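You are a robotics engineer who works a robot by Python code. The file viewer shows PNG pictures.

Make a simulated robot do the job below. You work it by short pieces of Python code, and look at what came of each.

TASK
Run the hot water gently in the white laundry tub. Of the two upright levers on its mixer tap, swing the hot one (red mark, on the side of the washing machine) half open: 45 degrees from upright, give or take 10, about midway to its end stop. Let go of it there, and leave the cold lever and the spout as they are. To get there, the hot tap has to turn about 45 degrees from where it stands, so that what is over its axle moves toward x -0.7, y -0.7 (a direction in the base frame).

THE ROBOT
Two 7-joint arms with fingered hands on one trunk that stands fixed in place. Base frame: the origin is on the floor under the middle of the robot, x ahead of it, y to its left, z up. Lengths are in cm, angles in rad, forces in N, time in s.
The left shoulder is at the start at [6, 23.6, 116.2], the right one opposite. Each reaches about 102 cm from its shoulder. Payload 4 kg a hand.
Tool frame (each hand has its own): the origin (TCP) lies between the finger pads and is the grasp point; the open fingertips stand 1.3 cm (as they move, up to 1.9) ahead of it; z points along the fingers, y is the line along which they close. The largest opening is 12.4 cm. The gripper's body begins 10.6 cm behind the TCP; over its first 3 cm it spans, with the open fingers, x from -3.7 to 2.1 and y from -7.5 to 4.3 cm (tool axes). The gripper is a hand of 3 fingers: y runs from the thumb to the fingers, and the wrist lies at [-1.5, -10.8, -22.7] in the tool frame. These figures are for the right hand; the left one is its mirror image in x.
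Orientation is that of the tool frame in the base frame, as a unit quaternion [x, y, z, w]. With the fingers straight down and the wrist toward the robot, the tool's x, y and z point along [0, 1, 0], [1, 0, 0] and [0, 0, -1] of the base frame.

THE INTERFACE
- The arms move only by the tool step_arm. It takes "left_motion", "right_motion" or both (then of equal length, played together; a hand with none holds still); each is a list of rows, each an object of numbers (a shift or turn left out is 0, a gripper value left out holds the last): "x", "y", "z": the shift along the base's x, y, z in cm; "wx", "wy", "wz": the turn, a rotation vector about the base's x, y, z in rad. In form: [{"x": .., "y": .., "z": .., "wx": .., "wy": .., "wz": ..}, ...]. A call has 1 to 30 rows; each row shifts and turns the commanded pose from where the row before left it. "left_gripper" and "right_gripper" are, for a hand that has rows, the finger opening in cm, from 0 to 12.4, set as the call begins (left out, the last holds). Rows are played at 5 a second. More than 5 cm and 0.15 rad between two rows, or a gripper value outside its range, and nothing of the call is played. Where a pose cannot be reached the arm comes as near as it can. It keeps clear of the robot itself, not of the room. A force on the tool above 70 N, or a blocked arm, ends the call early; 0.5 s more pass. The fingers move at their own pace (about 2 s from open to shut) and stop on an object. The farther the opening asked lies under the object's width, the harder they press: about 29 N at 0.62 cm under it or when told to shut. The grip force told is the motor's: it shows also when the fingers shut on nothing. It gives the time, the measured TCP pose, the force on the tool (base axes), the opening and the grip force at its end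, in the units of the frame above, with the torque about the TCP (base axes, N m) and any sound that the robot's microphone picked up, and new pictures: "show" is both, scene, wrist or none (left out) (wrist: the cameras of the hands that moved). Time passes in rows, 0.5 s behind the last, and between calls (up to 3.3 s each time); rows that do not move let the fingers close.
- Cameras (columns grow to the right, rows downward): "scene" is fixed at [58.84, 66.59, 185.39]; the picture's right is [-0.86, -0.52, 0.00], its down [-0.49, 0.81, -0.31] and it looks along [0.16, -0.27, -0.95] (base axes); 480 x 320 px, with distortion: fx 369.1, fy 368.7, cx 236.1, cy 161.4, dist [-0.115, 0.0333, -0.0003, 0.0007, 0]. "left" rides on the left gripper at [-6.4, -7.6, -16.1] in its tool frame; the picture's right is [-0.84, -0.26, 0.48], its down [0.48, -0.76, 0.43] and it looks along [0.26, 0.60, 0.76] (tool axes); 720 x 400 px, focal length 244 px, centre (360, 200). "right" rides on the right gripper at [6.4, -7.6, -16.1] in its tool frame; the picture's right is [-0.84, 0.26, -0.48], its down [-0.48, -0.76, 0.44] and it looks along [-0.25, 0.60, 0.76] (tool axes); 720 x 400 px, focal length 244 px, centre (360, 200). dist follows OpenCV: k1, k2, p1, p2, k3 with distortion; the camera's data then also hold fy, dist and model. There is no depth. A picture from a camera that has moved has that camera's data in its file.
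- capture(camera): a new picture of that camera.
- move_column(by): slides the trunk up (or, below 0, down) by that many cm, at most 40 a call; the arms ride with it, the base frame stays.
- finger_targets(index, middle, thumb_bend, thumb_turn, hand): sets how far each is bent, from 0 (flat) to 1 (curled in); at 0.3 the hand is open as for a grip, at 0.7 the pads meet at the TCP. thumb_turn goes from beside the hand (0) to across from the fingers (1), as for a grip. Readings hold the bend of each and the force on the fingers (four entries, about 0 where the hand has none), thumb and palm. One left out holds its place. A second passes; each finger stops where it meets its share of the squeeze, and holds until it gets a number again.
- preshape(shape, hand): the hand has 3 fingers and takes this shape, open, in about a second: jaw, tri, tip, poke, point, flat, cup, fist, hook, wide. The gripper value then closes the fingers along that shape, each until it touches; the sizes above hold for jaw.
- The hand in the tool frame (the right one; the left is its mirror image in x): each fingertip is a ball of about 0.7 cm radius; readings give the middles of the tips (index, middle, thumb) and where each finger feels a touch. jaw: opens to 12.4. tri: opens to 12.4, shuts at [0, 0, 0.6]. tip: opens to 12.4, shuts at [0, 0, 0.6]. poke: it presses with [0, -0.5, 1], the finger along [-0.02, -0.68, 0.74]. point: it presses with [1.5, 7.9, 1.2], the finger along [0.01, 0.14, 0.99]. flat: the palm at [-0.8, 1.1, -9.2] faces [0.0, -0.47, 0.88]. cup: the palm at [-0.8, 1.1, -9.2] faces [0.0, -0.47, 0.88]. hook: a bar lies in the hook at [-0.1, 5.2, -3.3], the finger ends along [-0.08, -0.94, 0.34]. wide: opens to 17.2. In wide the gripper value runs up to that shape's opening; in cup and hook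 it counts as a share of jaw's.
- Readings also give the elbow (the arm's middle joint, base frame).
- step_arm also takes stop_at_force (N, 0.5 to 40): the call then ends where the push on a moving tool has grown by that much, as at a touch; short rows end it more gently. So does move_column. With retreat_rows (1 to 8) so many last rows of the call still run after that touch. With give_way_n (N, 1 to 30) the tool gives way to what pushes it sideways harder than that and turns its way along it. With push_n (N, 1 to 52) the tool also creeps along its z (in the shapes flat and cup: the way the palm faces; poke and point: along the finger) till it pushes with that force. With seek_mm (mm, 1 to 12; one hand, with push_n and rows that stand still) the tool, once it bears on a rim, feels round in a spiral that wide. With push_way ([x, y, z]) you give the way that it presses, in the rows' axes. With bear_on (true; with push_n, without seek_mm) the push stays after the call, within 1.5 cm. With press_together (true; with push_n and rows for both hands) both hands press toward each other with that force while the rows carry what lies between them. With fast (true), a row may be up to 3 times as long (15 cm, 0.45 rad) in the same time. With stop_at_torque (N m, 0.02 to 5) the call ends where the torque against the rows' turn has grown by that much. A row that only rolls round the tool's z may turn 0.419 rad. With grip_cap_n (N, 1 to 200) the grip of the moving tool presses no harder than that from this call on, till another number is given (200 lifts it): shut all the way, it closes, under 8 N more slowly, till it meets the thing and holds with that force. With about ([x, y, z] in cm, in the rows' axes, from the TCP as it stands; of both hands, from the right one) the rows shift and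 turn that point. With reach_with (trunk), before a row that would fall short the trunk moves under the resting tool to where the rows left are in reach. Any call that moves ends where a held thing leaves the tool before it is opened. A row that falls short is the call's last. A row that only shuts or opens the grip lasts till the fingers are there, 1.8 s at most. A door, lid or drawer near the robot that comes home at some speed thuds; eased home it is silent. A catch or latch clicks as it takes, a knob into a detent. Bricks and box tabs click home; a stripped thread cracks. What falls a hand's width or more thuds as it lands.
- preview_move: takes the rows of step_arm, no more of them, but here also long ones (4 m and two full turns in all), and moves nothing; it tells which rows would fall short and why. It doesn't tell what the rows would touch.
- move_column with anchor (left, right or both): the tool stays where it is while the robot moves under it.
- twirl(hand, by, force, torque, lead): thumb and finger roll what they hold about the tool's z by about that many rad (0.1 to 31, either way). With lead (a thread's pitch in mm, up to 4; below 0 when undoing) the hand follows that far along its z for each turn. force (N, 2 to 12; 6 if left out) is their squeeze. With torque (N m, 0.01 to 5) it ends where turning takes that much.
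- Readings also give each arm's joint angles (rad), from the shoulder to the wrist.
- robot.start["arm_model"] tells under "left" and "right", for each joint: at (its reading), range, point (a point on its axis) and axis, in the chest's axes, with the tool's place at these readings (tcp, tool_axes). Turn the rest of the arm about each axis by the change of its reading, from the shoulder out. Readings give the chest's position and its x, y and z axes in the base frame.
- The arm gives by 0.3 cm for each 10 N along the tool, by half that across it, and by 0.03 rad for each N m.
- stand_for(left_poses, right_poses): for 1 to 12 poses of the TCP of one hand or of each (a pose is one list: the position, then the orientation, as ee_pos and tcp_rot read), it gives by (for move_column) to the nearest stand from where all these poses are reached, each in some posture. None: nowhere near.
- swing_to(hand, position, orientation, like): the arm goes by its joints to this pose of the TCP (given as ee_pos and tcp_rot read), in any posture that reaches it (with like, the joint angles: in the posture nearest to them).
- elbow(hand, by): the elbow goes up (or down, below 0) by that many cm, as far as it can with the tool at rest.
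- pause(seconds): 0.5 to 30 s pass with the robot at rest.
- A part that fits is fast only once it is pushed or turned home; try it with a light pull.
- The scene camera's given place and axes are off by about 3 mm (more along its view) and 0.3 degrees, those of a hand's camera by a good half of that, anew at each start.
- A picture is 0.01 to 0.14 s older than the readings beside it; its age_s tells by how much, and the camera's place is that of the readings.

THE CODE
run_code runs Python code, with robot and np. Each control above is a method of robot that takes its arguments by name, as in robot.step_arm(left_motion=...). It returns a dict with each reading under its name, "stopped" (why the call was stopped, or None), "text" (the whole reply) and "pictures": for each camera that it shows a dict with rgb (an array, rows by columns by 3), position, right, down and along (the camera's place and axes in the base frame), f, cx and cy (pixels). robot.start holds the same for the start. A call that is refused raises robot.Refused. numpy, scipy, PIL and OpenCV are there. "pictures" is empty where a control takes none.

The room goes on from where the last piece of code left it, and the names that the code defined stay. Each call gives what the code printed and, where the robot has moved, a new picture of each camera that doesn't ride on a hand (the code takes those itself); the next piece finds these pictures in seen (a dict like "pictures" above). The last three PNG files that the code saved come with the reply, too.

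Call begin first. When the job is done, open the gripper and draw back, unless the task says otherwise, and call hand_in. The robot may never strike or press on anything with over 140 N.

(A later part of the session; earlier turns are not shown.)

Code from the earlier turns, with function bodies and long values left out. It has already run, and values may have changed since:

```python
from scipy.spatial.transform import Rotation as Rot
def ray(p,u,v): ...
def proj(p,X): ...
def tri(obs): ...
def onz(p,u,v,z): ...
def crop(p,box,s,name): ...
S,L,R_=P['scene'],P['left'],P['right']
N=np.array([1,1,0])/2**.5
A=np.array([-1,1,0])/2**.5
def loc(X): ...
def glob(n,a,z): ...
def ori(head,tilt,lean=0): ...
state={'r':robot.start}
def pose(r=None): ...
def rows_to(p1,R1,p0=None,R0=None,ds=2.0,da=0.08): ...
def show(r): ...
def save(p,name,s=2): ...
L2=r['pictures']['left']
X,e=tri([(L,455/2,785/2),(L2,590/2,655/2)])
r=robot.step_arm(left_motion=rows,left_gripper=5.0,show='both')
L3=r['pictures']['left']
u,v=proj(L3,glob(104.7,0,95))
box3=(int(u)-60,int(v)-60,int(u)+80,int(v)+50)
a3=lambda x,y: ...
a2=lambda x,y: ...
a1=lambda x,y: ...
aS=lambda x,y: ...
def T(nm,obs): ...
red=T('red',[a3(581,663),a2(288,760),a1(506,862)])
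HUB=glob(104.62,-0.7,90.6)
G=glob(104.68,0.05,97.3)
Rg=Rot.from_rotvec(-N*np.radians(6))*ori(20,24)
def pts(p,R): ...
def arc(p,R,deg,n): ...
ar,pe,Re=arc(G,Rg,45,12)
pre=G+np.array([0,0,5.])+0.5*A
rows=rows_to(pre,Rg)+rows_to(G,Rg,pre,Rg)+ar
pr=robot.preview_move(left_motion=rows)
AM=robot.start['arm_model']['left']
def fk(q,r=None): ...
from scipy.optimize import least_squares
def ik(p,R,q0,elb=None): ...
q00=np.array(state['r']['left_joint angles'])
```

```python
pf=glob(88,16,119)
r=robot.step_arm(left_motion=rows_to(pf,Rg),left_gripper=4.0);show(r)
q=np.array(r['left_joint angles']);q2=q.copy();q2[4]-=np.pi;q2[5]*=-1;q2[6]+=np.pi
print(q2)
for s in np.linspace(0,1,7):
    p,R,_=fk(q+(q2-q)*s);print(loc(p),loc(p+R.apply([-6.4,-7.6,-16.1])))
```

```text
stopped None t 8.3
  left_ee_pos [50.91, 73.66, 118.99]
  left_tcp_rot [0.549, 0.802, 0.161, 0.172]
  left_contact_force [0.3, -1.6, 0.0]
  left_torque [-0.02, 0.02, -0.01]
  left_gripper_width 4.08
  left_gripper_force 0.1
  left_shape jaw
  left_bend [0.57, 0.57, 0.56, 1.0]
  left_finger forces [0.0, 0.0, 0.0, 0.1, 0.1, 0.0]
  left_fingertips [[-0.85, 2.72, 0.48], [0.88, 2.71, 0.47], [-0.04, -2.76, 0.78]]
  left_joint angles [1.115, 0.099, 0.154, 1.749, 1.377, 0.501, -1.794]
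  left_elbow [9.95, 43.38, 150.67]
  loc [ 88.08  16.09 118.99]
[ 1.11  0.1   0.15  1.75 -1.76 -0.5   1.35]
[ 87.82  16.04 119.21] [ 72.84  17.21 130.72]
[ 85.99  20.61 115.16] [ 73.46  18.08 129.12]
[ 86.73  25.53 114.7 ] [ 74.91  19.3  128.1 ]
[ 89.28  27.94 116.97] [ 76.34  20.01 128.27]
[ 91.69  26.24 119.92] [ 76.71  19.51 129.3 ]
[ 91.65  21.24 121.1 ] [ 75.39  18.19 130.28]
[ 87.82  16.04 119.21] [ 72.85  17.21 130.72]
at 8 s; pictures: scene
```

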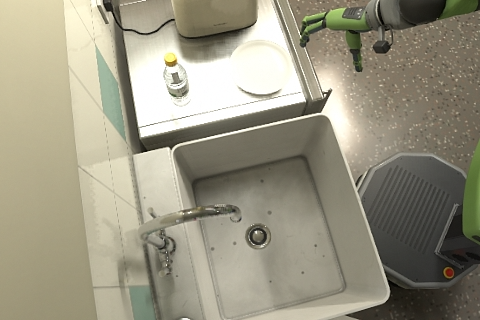

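```python
r=robot.swing_to(hand='left',position=list(map(float,pf)),orientation=list(map(float,Rg.as_quat())),like=list(map(float,q2)));show(r)
mid=glob(98,5,106)
rows=rows_to(mid,Rg)
print(robot.preview_move(left_motion=rows+rows_to(pre,Rg,mid,Rg))['text'])
r=robot.step_arm(left_motion=rows,show='both');show(r)
L4=r['pictures']['left'];save(L4,'l.png');save(r['pictures']['scene'],'s.png',3)
print(proj(L4,glob(104.7,0.25,99))*2,proj(L4,red)*2)
```

```text
stopped None t 13.7
  left_ee_pos [50.92, 73.64, 118.95]
  left_tcp_rot [0.55, 0.802, 0.16, 0.171]
  left_contact_force [-0.1, -0.6, -0.3]
  left_torque [-0.01, 0.03, -0.01]
  left_gripper_width 4.09
  left_gripper_force 0.0
  left_shape jaw
  left_bend [0.57, 0.57, 0.56, 1.0]
  left_finger forces [0.1, 0.1, 0.0, 0.0, 0.1, 0.0]
  left_fingertips [[-0.85, 2.72, 0.48], [0.88, 2.71, 0.47], [-0.04, -2.76, 0.78]]
  left_joint angles [1.101, 0.099, 0.14, 1.747, -1.777, -0.503, 1.356]
  left_elbow [9.95, 43.38, 150.67]
  loc [ 88.08  16.07 118.95]
every row is in reach
left fingertips at the last pose, as now bent (base frame): [[76.3, 74.6, 103.1], [75.7, 76.1, 103.0], [71.6, 73.4, 100.3]]
stopped None t 16.2
  left_ee_pos [65.56, 72.73, 105.91]
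  left_tcp_rot [0.55, 0.802, 0.16, 0.171]
  left_contact_force [0.0, -0.9, -0.1]
  left_torque [0.04, 0.0, 0.02]
  left_gripper_width 4.09
  left_gripper_force 0.1
  left_shape jaw
  left_bend [0.57, 0.57, 0.56, 1.0]
  left_finger forces [0.0, 0.0, 0.1, 0.1, 0.1, 0.0]
  left_fingertips [[-0.85, 2.72, 0.48], [0.88, 2.71, 0.47], [-0.04, -2.76, 0.78]]
  left_joint angles [0.939, 0.487, 0.202, 1.555, -1.272, -0.286, 0.812]
  left_elbow [19.44, 51.14, 141.78]
  loc [ 97.79   5.07 105.91]
[800.9  486.15] [852.84 574.81]
at 16 s; pictures: scene, l.png, s.png
```

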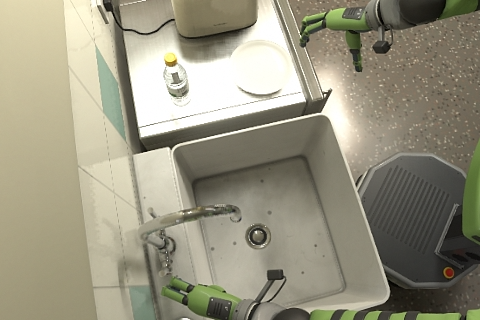

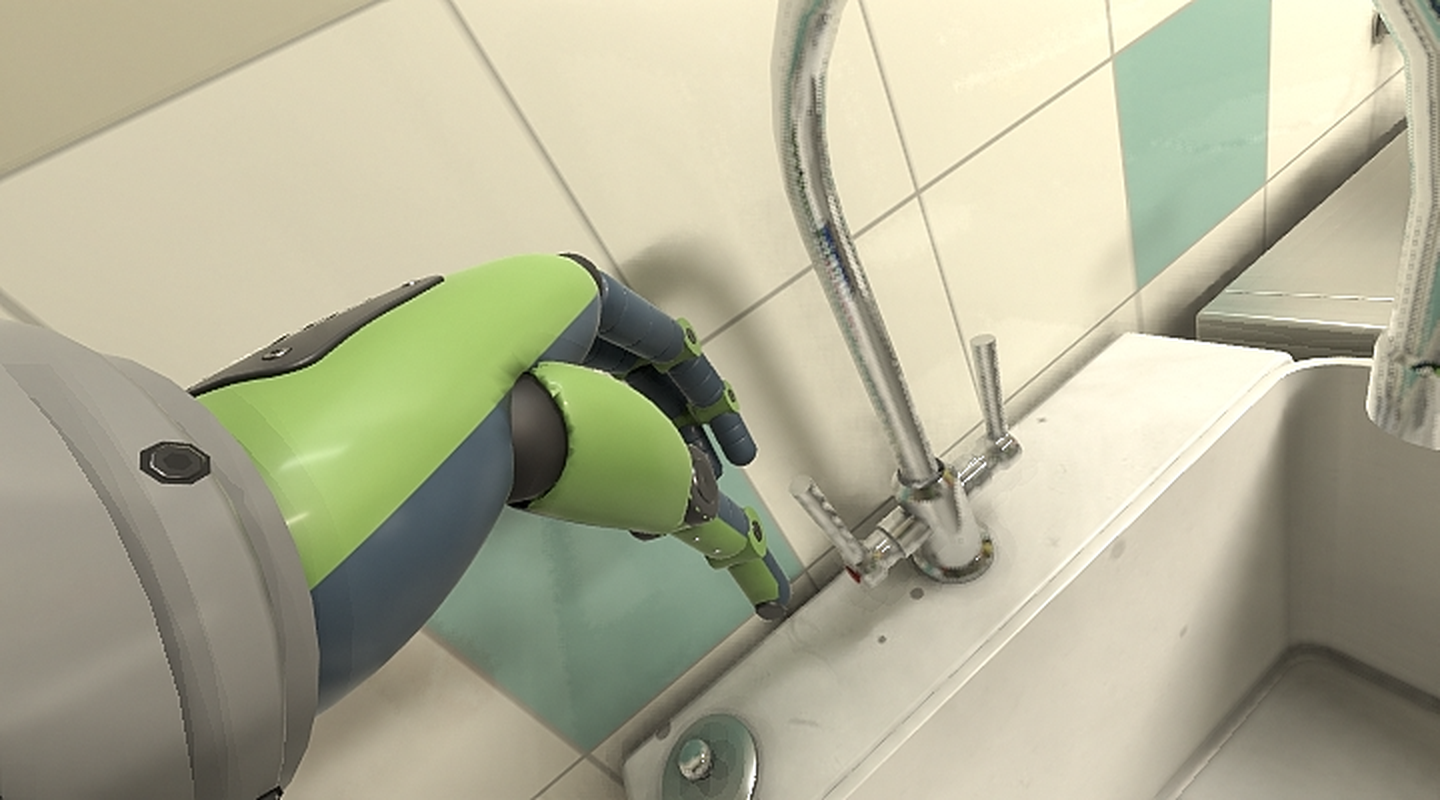

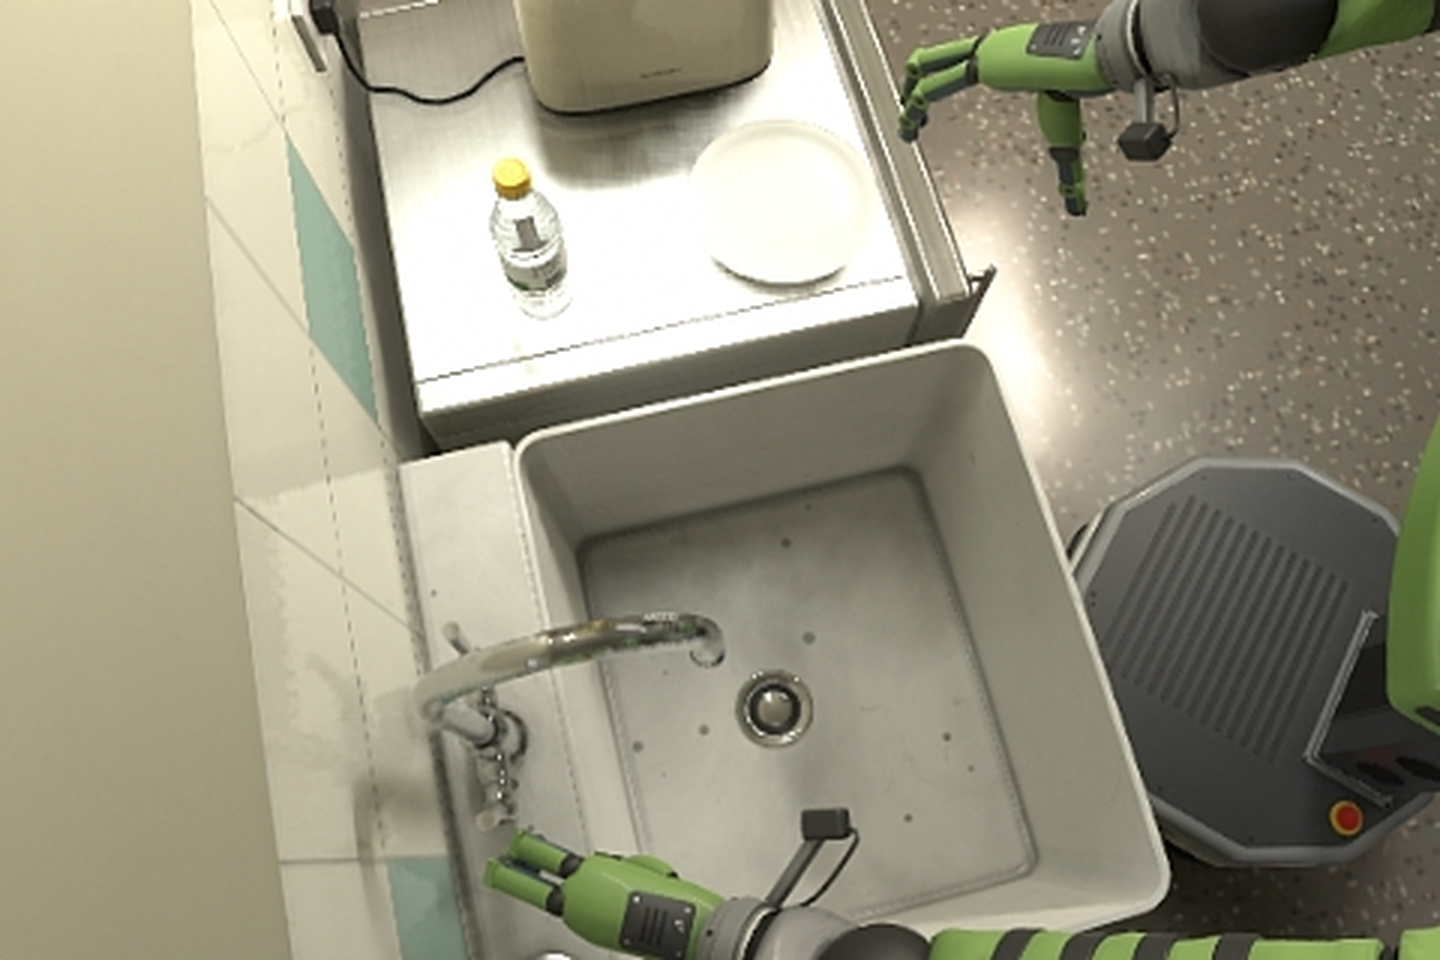

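```python
r=robot.step_arm(left_motion=rows_to(pre,Rg,ds=1.0),stop_at_force=6,show='both');show(r)
L5=r['pictures']['left'];save(L5,'l.png');crop(r['pictures']['scene'],(120,190,300,320),7,'s.png')
print(proj(L5,glob(104.7,0.25,99))*2,proj(L5,red)*2)
crop(L5,(320,170,460,330),6,'a.png')
```

```text
stopped None t 20.4
  left_ee_pos [73.79, 74.44, 102.44]
  left_tcp_rot [0.548, 0.804, 0.161, 0.165]
  left_contact_force [0.1, 0.2, -0.3]
  left_torque [-0.02, 0.0, -0.02]
  left_gripper_width 4.09
  left_gripper_force 0.1
  left_shape jaw
  left_bend [0.57, 0.57, 0.56, 1.0]
  left_finger forces [0.0, 0.0, 0.0, 0.1, 0.0, 0.0]
  left_fingertips [[-0.85, 2.72, 0.48], [0.88, 2.71, 0.47], [-0.04, -2.76, 0.78]]
  left_joint angles [0.862, 0.71, 0.227, 1.251, -1.529, -0.178, 1.052]
  left_elbow [25.53, 53.31, 134.78]
  loc [104.81   0.46 102.44]
[773.21 568.76] [849.15 676.25]
at 20 s; pictures: scene, l.png, s.png, a.png
```

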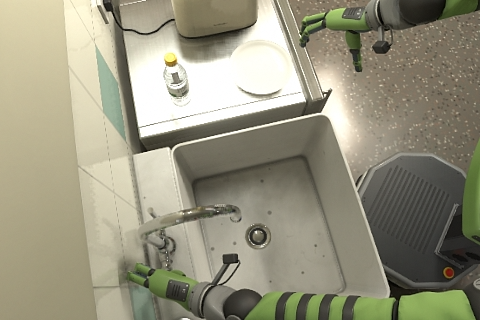

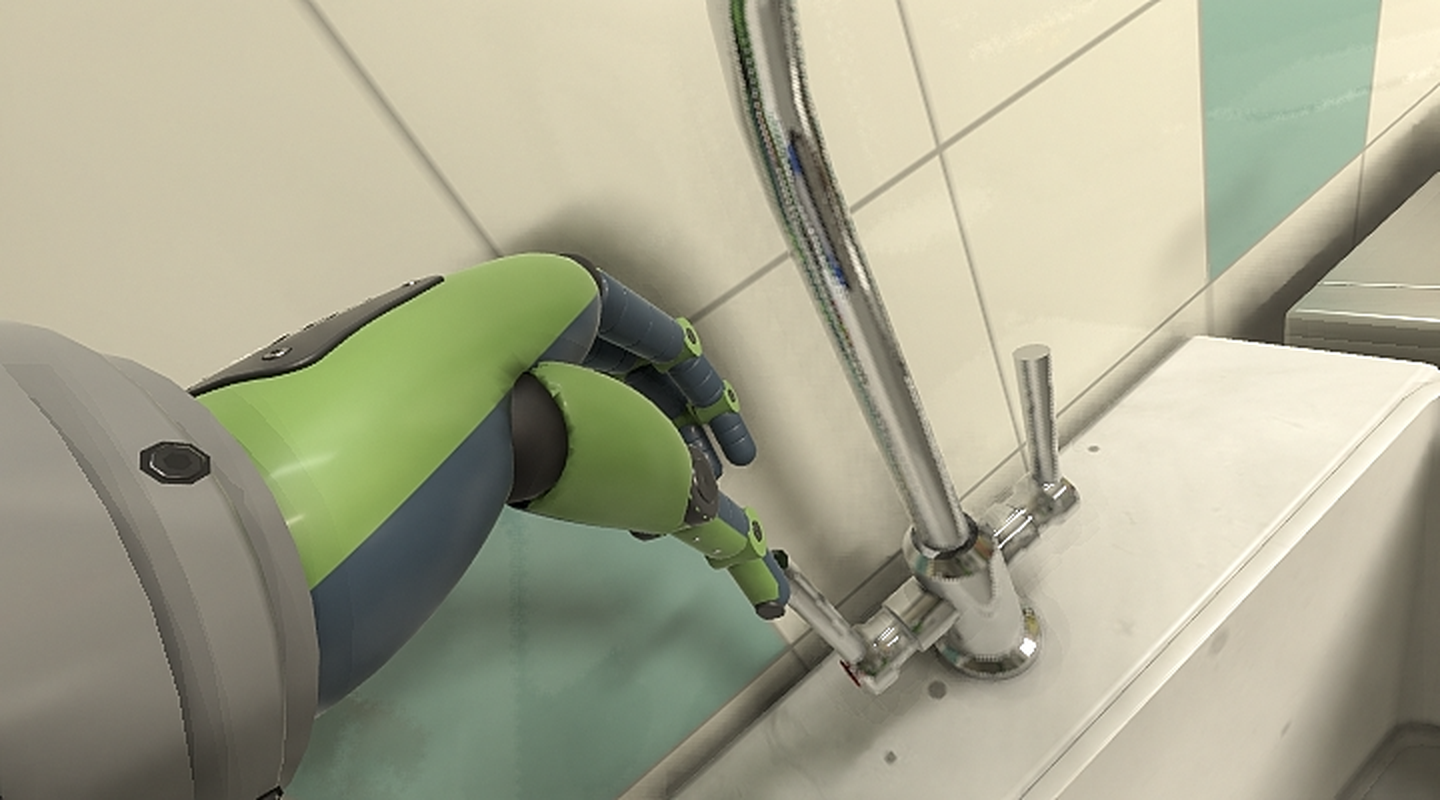

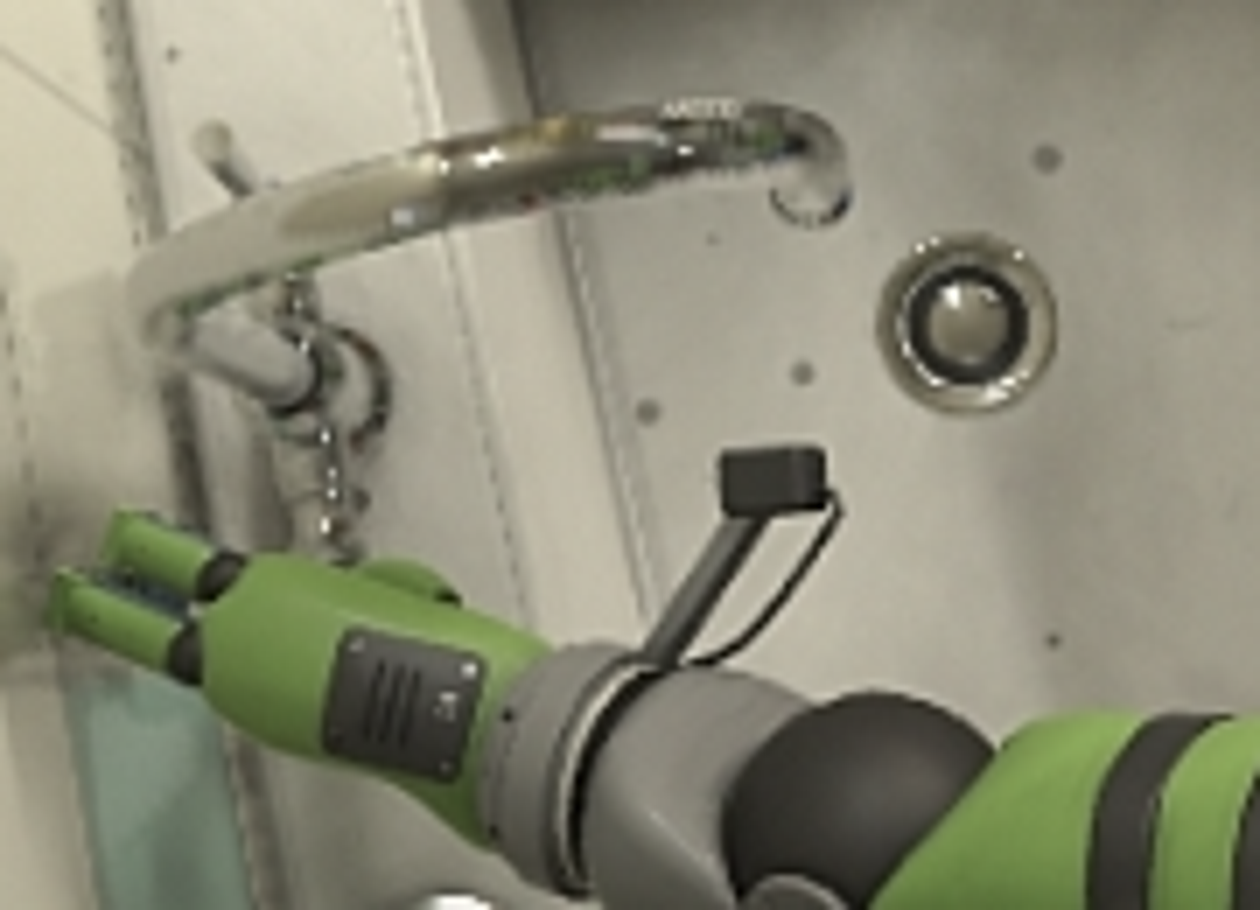

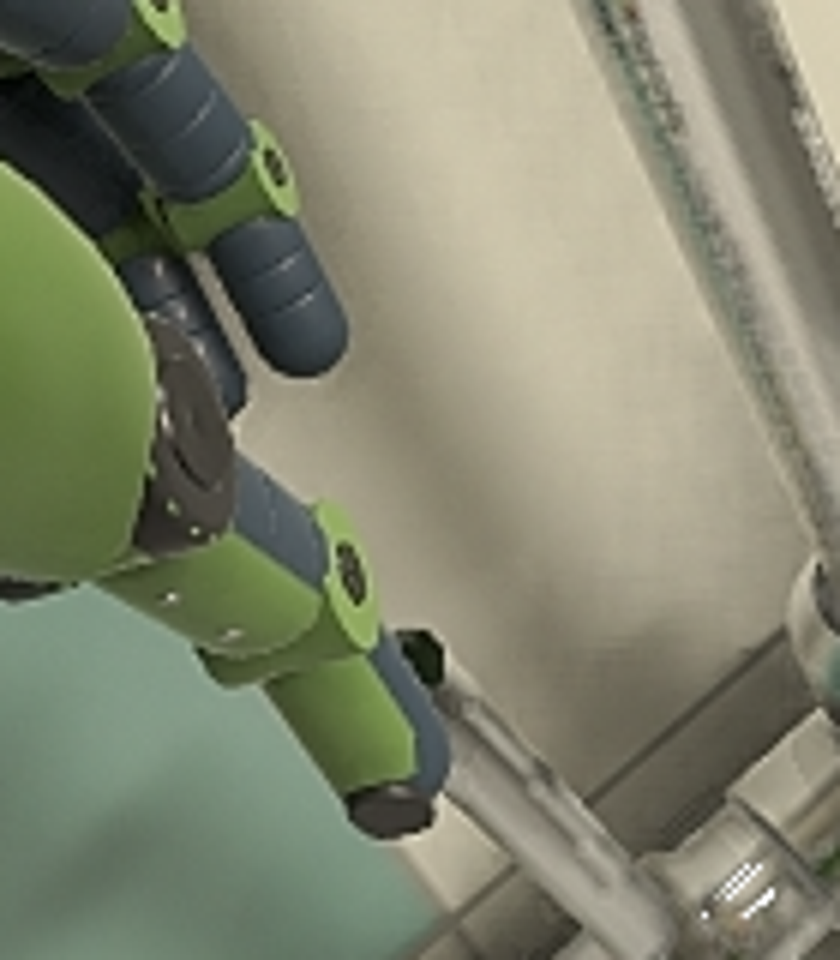

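```python
G=glob(104.5,0.15,97.3)
r=robot.step_arm(left_motion=rows_to(G,Rg,ds=0.6),stop_at_force=4,show='both');show(r)
L6=r['pictures']['left'];save(L6,'l.png')
print(proj(L6,glob(104.7,0.25,99))*2,proj(L6,red)*2)
crop(L6,(320,170,460,330),6,'a.png')
```

```text
stopped None t 23.0
  left_ee_pos [73.99, 74.11, 97.3]
  left_tcp_rot [0.551, 0.801, 0.164, 0.168]
  left_contact_force [-0.8, 0.2, 1.0]
  left_torque [-0.02, 0.01, 0.01]
  left_gripper_width 4.09
  left_gripper_force 0.0
  left_shape jaw
  left_bend [0.57, 0.57, 0.56, 1.0]
  left_finger forces [0.0, 0.0, 0.1, 0.1, 0.0, 0.0]
  left_fingertips [[-0.85, 2.72, 0.48], [0.88, 2.71, 0.47], [-0.04, -2.76, 0.78]]
  left_joint angles [0.853, 0.78, 0.18, 1.26, -1.204, -0.244, 0.723]
  left_elbow [26.81, 53.48, 132.25]
  loc [104.72   0.08  97.3 ]
[706.26 485.26] [801.76 619.06]
at 23 s; pictures: scene, l.png, a.png
```

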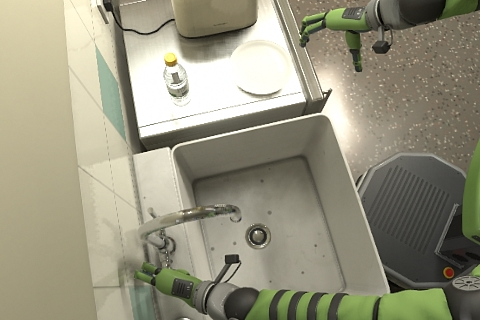

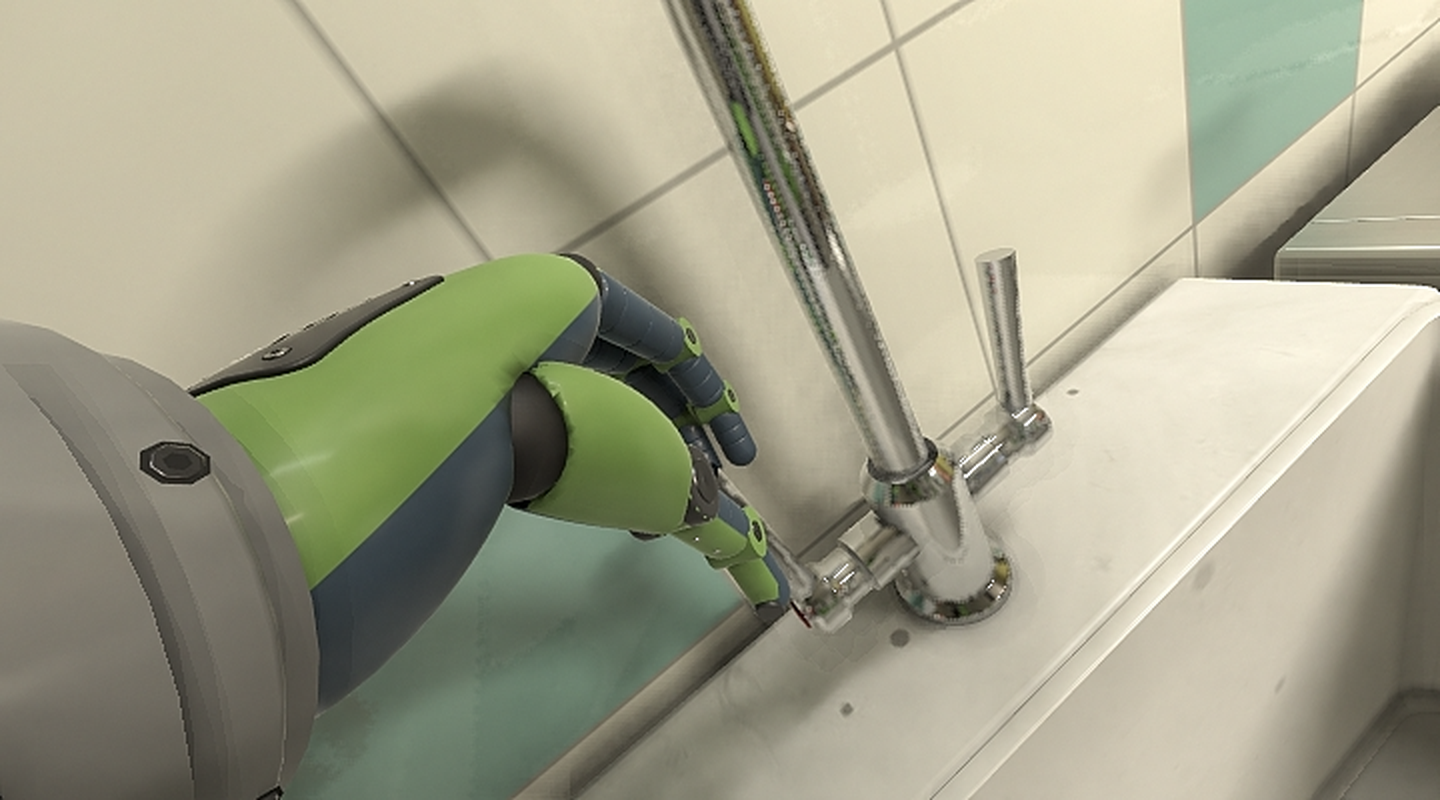

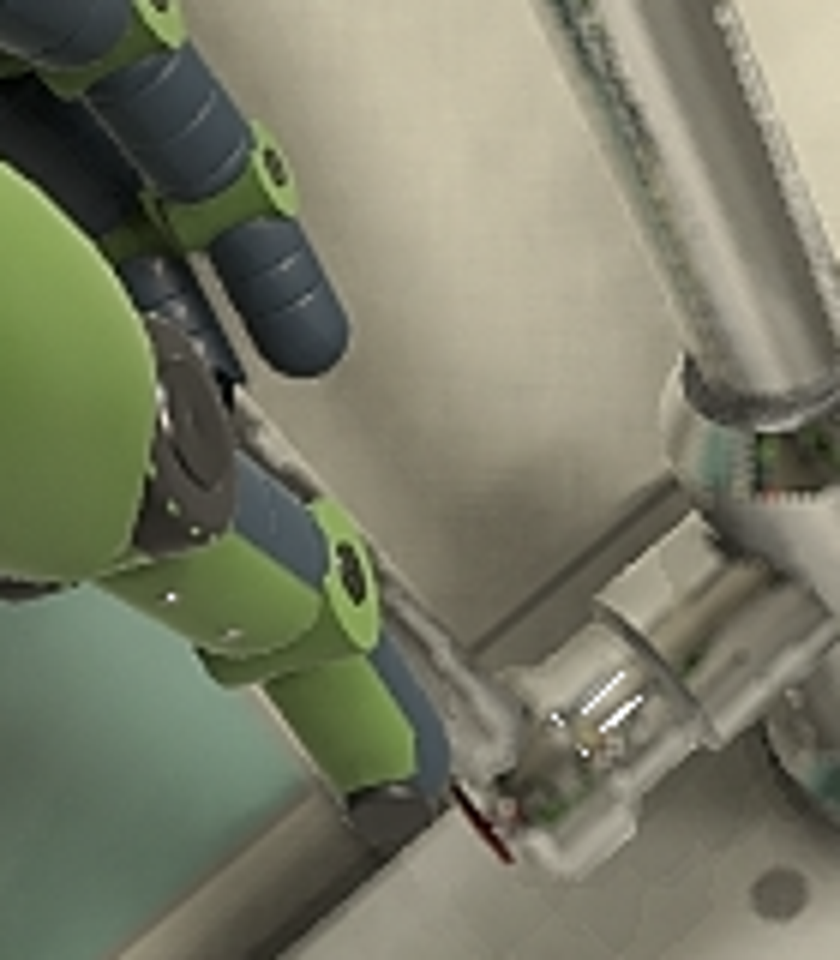

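```python
r=robot.step_arm(left_motion=rows_to(G,pose()[1])+[{}]*2);print(loc(r['left_ee_pos']))
r=robot.step_arm(left_motion=[{}]*10,left_gripper=0,grip_cap_n=14,show='wrist');show(r)
L7=r['pictures']['left']
crop(L7,(320,170,460,330),6,'a.png');print(r['text'])
```

```text
[104.35   0.17  97.2 ]
stopped None t 27.1
  left_ee_pos [73.6, 73.9, 96.98]
  left_tcp_rot [0.551, 0.801, 0.164, 0.168]
  left_contact_force [-1.8, -1.5, 0.9]
  left_mean force [-0.41, -0.71, 0.0]
  left_torque [0.03, -0.03, 0.04]
  left_gripper_width 0.74
  left_gripper_force 13.9
  left_shape jaw
  left_bend [0.7, 0.7, 0.65, 1.0]
  left_finger forces [7.0, 6.2, 0.0, 0.1, 12.8, 0.1]
  left_fingertips [[-0.85, 0.47, 0.43], [0.89, 0.7, 0.49], [0.03, -1.57, 0.8]]
  left_touch [[-0.49, 0.36, 0.32], [0.45, 0.46, 0.28], [0.0, -1.08, 1.03]]
  left_joint angles [0.848, 0.773, 0.168, 1.274, -1.175, -0.253, 0.698]
  left_elbow [26.78, 53.64, 132.73]
  loc [104.3    0.21  96.98]
clock: 27.1
left_ee_pos: [73.6, 73.9, 96.98]
left_tcp_rot: [0.551, 0.801, 0.164, 0.168]
left_contact_force: [-1.8, -1.5, 0.9]
left_mean force: [-0.41, -0.71, 0.0]
left_torque: [0.03, -0.03, 0.04]
left_gripper_width: 0.74
left_gripper_force: 13.9
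left_shape: jaw
left_bend: [0.7, 0.7, 0.65, 1.0]
left_finger forces: [7.0, 6.2, 0.0, 0.1, 12.8, 0.1]
left_fingertips: [[-0.85, 0.47, 0.43], [0.89, 0.7, 0.49], [0.03, -1.57, 0.8]]
left_touch: [[-0.49, 0.36, 0.32], [0.45, 0.46, 0.28], [0.0, -1.08, 1.03]]
left_joint angles: [0.848, 0.773, 0.168, 1.274, -1.175, -0.253, 0.698]
left_elbow: [26.78, 53.64, 132.73]
right_ee_pos: [65.39, 13.25, 114.25]
right_tcp_rot: [0.707, 0.708, -0.001, 0.0]
right_contact_force: [0.3, 0.5, -0.6]
right_mean force: [0.17, 0.12, -0.04]
right_torque: [0.03, 0.02, 0.01]
right_gripper_width: 12.36
right_gripper_force: 0.0
right_shape: jaw
right_bend: [0.3, 0.3, 0.3, 0.98]
right_finger forces: [0.0, 0.0, 0.0, 0.1, 0.0, 0.1]
right_fingertips: [[0.83, 6.95, 0.52], [-0.95, 6.89, 0.51], [-0.06, -6.85, 0.17]]
right_joint angles: [-0.969, 0.808, -0.442, 1.424, -0.529, 0.695, 0.956]
right_elbow: [24.78, -8.94, 148.08]
left joints allow a turn about the tool's z of: [0.0, 0.0]
trunk travel left (down, up): [-52.5, 6.5]
chest position: [0.28, 0.17, 116.14]
chest axes: [[1.0, 0.0001, -0.0021], [-0.0001, 1.0, -0.002], [0.0021, 0.002, 1.0]]
at 27 s; pictures: scene, a.png
```

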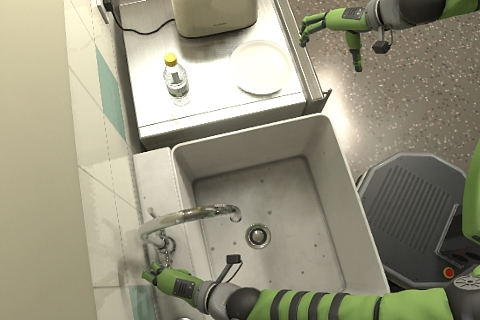

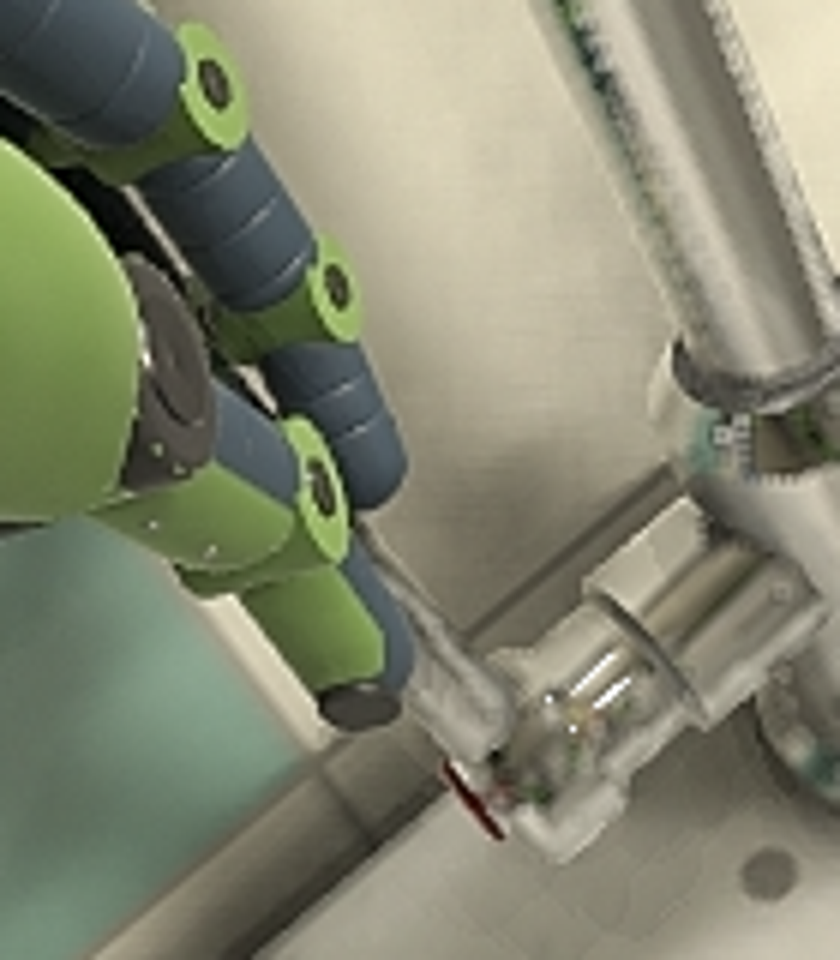

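```python
pc,Rc=pose();p_g,R_g=pc,Rc
ar,pc,Rc=arc(pc,Rc,15,8)
r=robot.step_arm(left_motion=ar+[{}]*3,stop_at_force=15,show='both');show(r)
print('target',loc(pc))
L8=r['pictures']['left'];save(L8,'l.png')
crop(L8,(320,170,460,330),6,'a.png')
```

```text
stopped None t 29.7
  left_ee_pos [72.55, 72.82, 96.99]
  left_tcp_rot [0.545, 0.764, 0.287, 0.191]
  left_contact_force [3.4, 1.6, -0.5]
  left_mean force [3.25, 2.11, 0.21]
  left_torque [-0.05, 0.09, 0.03]
  left_gripper_width 0.36
  left_gripper_force 13.7
  left_shape jaw
  left_bend [0.7, 0.68, 0.67, 1.0]
  left_finger forces [13.0, 14.0, 0.1, 0.0, 10.5, 0.0]
  left_fingertips [[-0.76, 0.54, 0.57], [0.97, 0.91, 0.63], [0.0, -1.3, 0.68]]
  left_touch [[-0.43, 0.39, 0.5], [0.74, 0.57, 0.51], [0.02, -0.84, 1.0]]
  left_joint angles [0.74, 0.752, -0.045, 1.48, -0.634, -0.679, 0.164]
  left_elbow [27.89, 51.86, 133.82]
  loc [102.79   0.19  96.99]
target [102.66   0.21  96.68]
at 30 s; pictures: scene, l.png, a.png
```

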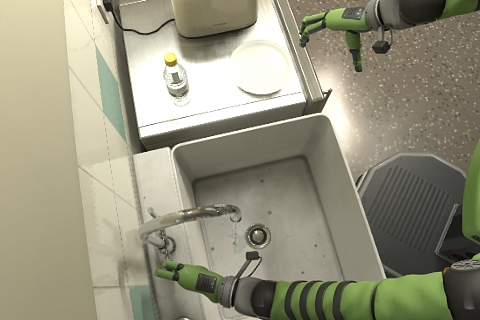

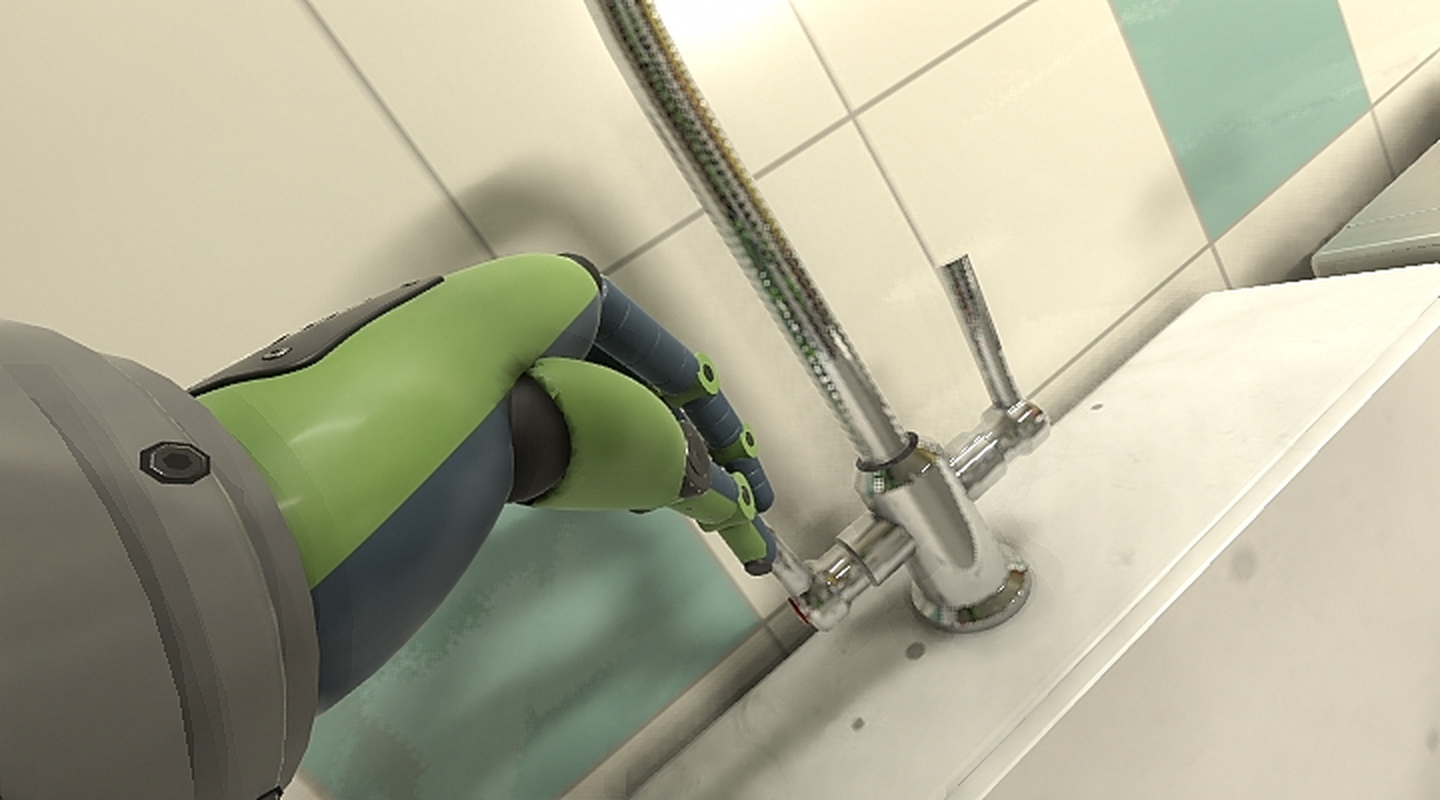

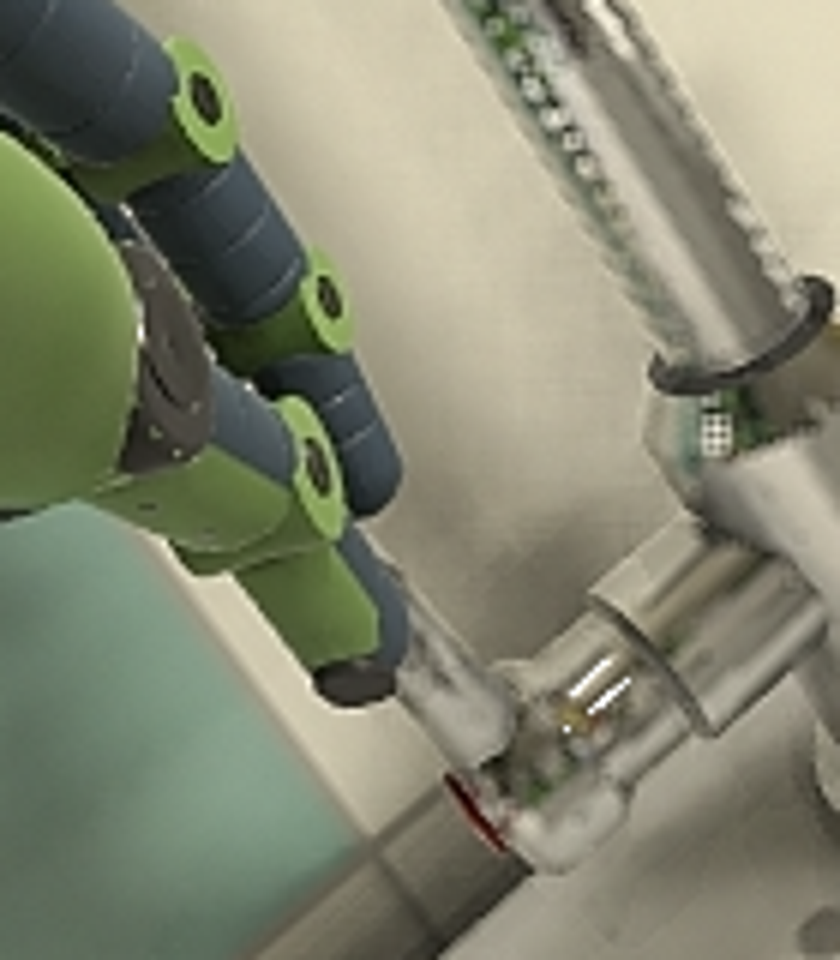

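```python
ar,pc,Rc=arc(pc,Rc,15,8)
r=robot.step_arm(left_motion=ar+[{}]*3,stop_at_force=15,show='both');show(r)
print('target',loc(pc))
L9=r['pictures']['left'];save(L9,'l.png')
crop(L9,(320,170,460,330),6,'a.png')
def lever_est(r,pt):
    p,R=pose(r);X=loc(p+R.apply(pt));return X,np.degrees(np.arctan2(104.62-X[0],X[2]-90.6))
print(lever_est(r,[0,-0.1,0.6]))
```

```text
stopped None t 36.7
  left_ee_pos [71.46, 71.78, 96.3]
  left_tcp_rot [0.532, 0.713, 0.405, 0.21]
  left_contact_force [2.8, 2.3, 1.7]
  left_mean force [1.93, 2.32, 1.99]
  left_torque [-0.05, 0.06, 0.0]
  left_gripper_width 0.36
  left_gripper_force 14.0
  left_shape jaw
  left_bend [0.7, 0.69, 0.66, 1.0]
  left_finger forces [14.0, 20.4, 0.1, 0.1, 12.2, 0.1]
  left_fingertips [[-0.76, 0.54, 0.57], [0.88, 0.8, 0.65], [-0.09, -1.38, 0.86]]
  left_touch [[-0.55, 0.3, 0.51], [0.65, 0.49, 0.49], [0.03, -0.93, 0.96]]
  left_joint angles [0.752, 0.817, -0.066, 1.576, -0.532, -1.065, -0.063]
  left_elbow [28.99, 52.49, 131.95]
  loc [101.29   0.23  96.3 ]
target [101.15   0.21  95.96]
(array([101.7 ,   0.1 ,  95.87]), np.float64(29.014410764192245))
at 37 s; pictures: scene, l.png, a.png
```

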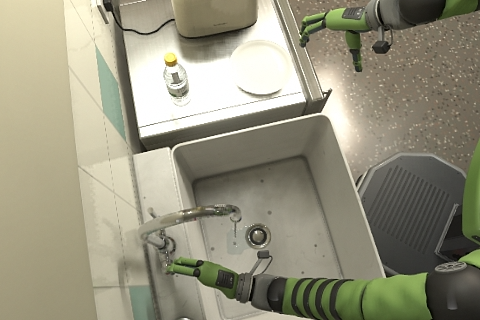

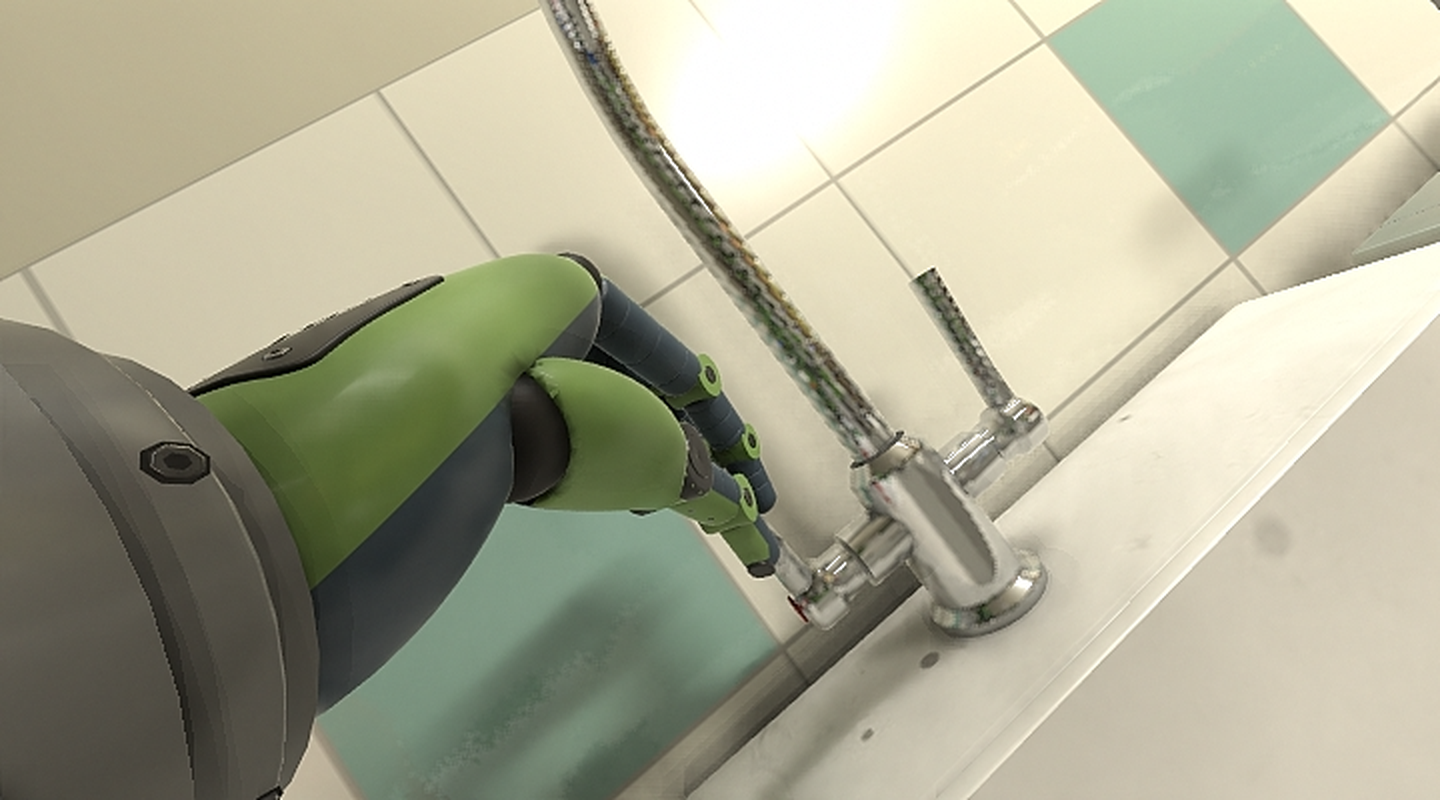

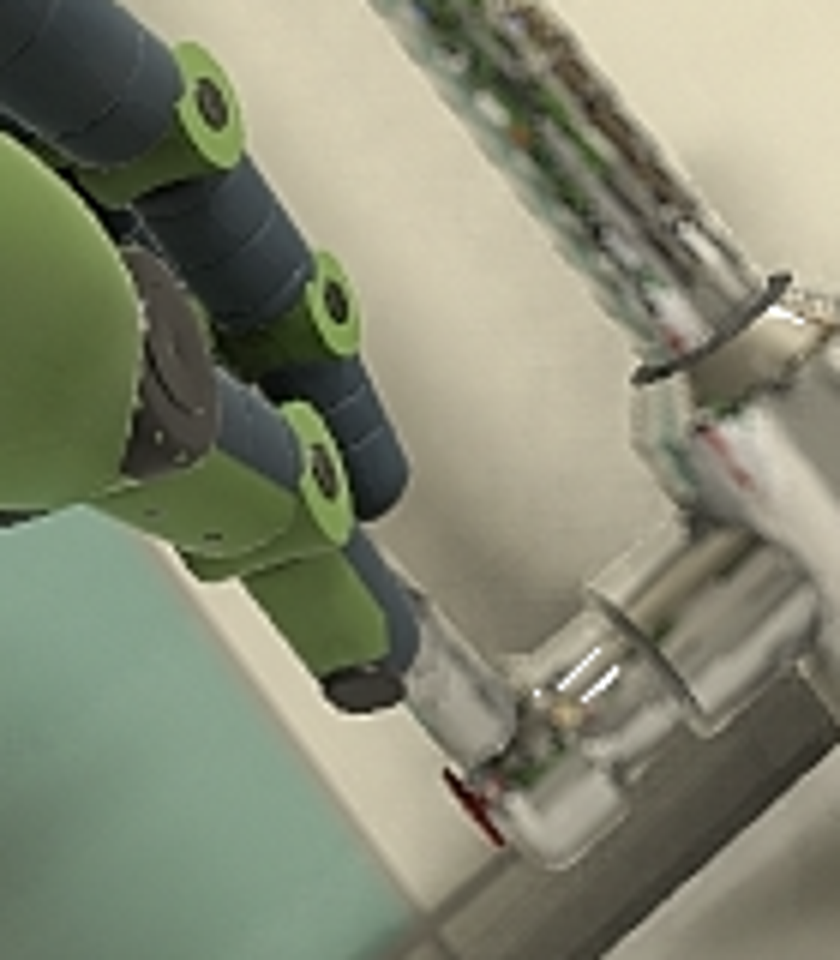

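```python
ar,pc,Rc=arc(pc,Rc,16.5,9)
r=robot.step_arm(left_motion=ar+[{}]*3,stop_at_force=15,show='both');show(r)
print('target',loc(pc))
L10=r['pictures']['left'];save(L10,'l.png');crop(r['pictures']['scene'],(120,190,300,320),7,'s.png')
print(lever_est(r,[0,-0.1,0.6]))
```

```text
stopped None t 39.3
  left_ee_pos [70.29, 70.63, 95.17]
  left_tcp_rot [0.505, 0.644, 0.528, 0.224]
  left_contact_force [1.3, 1.1, 3.2]
  left_mean force [0.8, 1.0, 2.99]
  left_torque [-0.07, 0.13, 0.02]
  left_gripper_width 0.56
  left_gripper_force 13.8
  left_shape jaw
  left_bend [0.7, 0.69, 0.65, 1.0]
  left_finger forces [13.6, 20.2, 0.1, 0.1, 13.3, 0.0]
  left_fingertips [[-0.76, 0.54, 0.57], [0.88, 0.8, 0.65], [0.01, -1.41, 0.79]]
  left_touch [[-0.48, 0.35, 0.5], [0.6, 0.55, 0.5], [0.04, -0.9, 0.97]]
  left_joint angles [0.784, 0.955, -0.066, 1.552, -0.534, -1.436, -0.229]
  left_elbow [30.23, 53.41, 126.03]
  loc [99.65  0.24 95.17]
target [99.77  0.21 94.76]
(array([100.16,   0.12,  94.87]), np.float64(46.197615690790414))
at 39 s; pictures: scene, l.png, s.png
```

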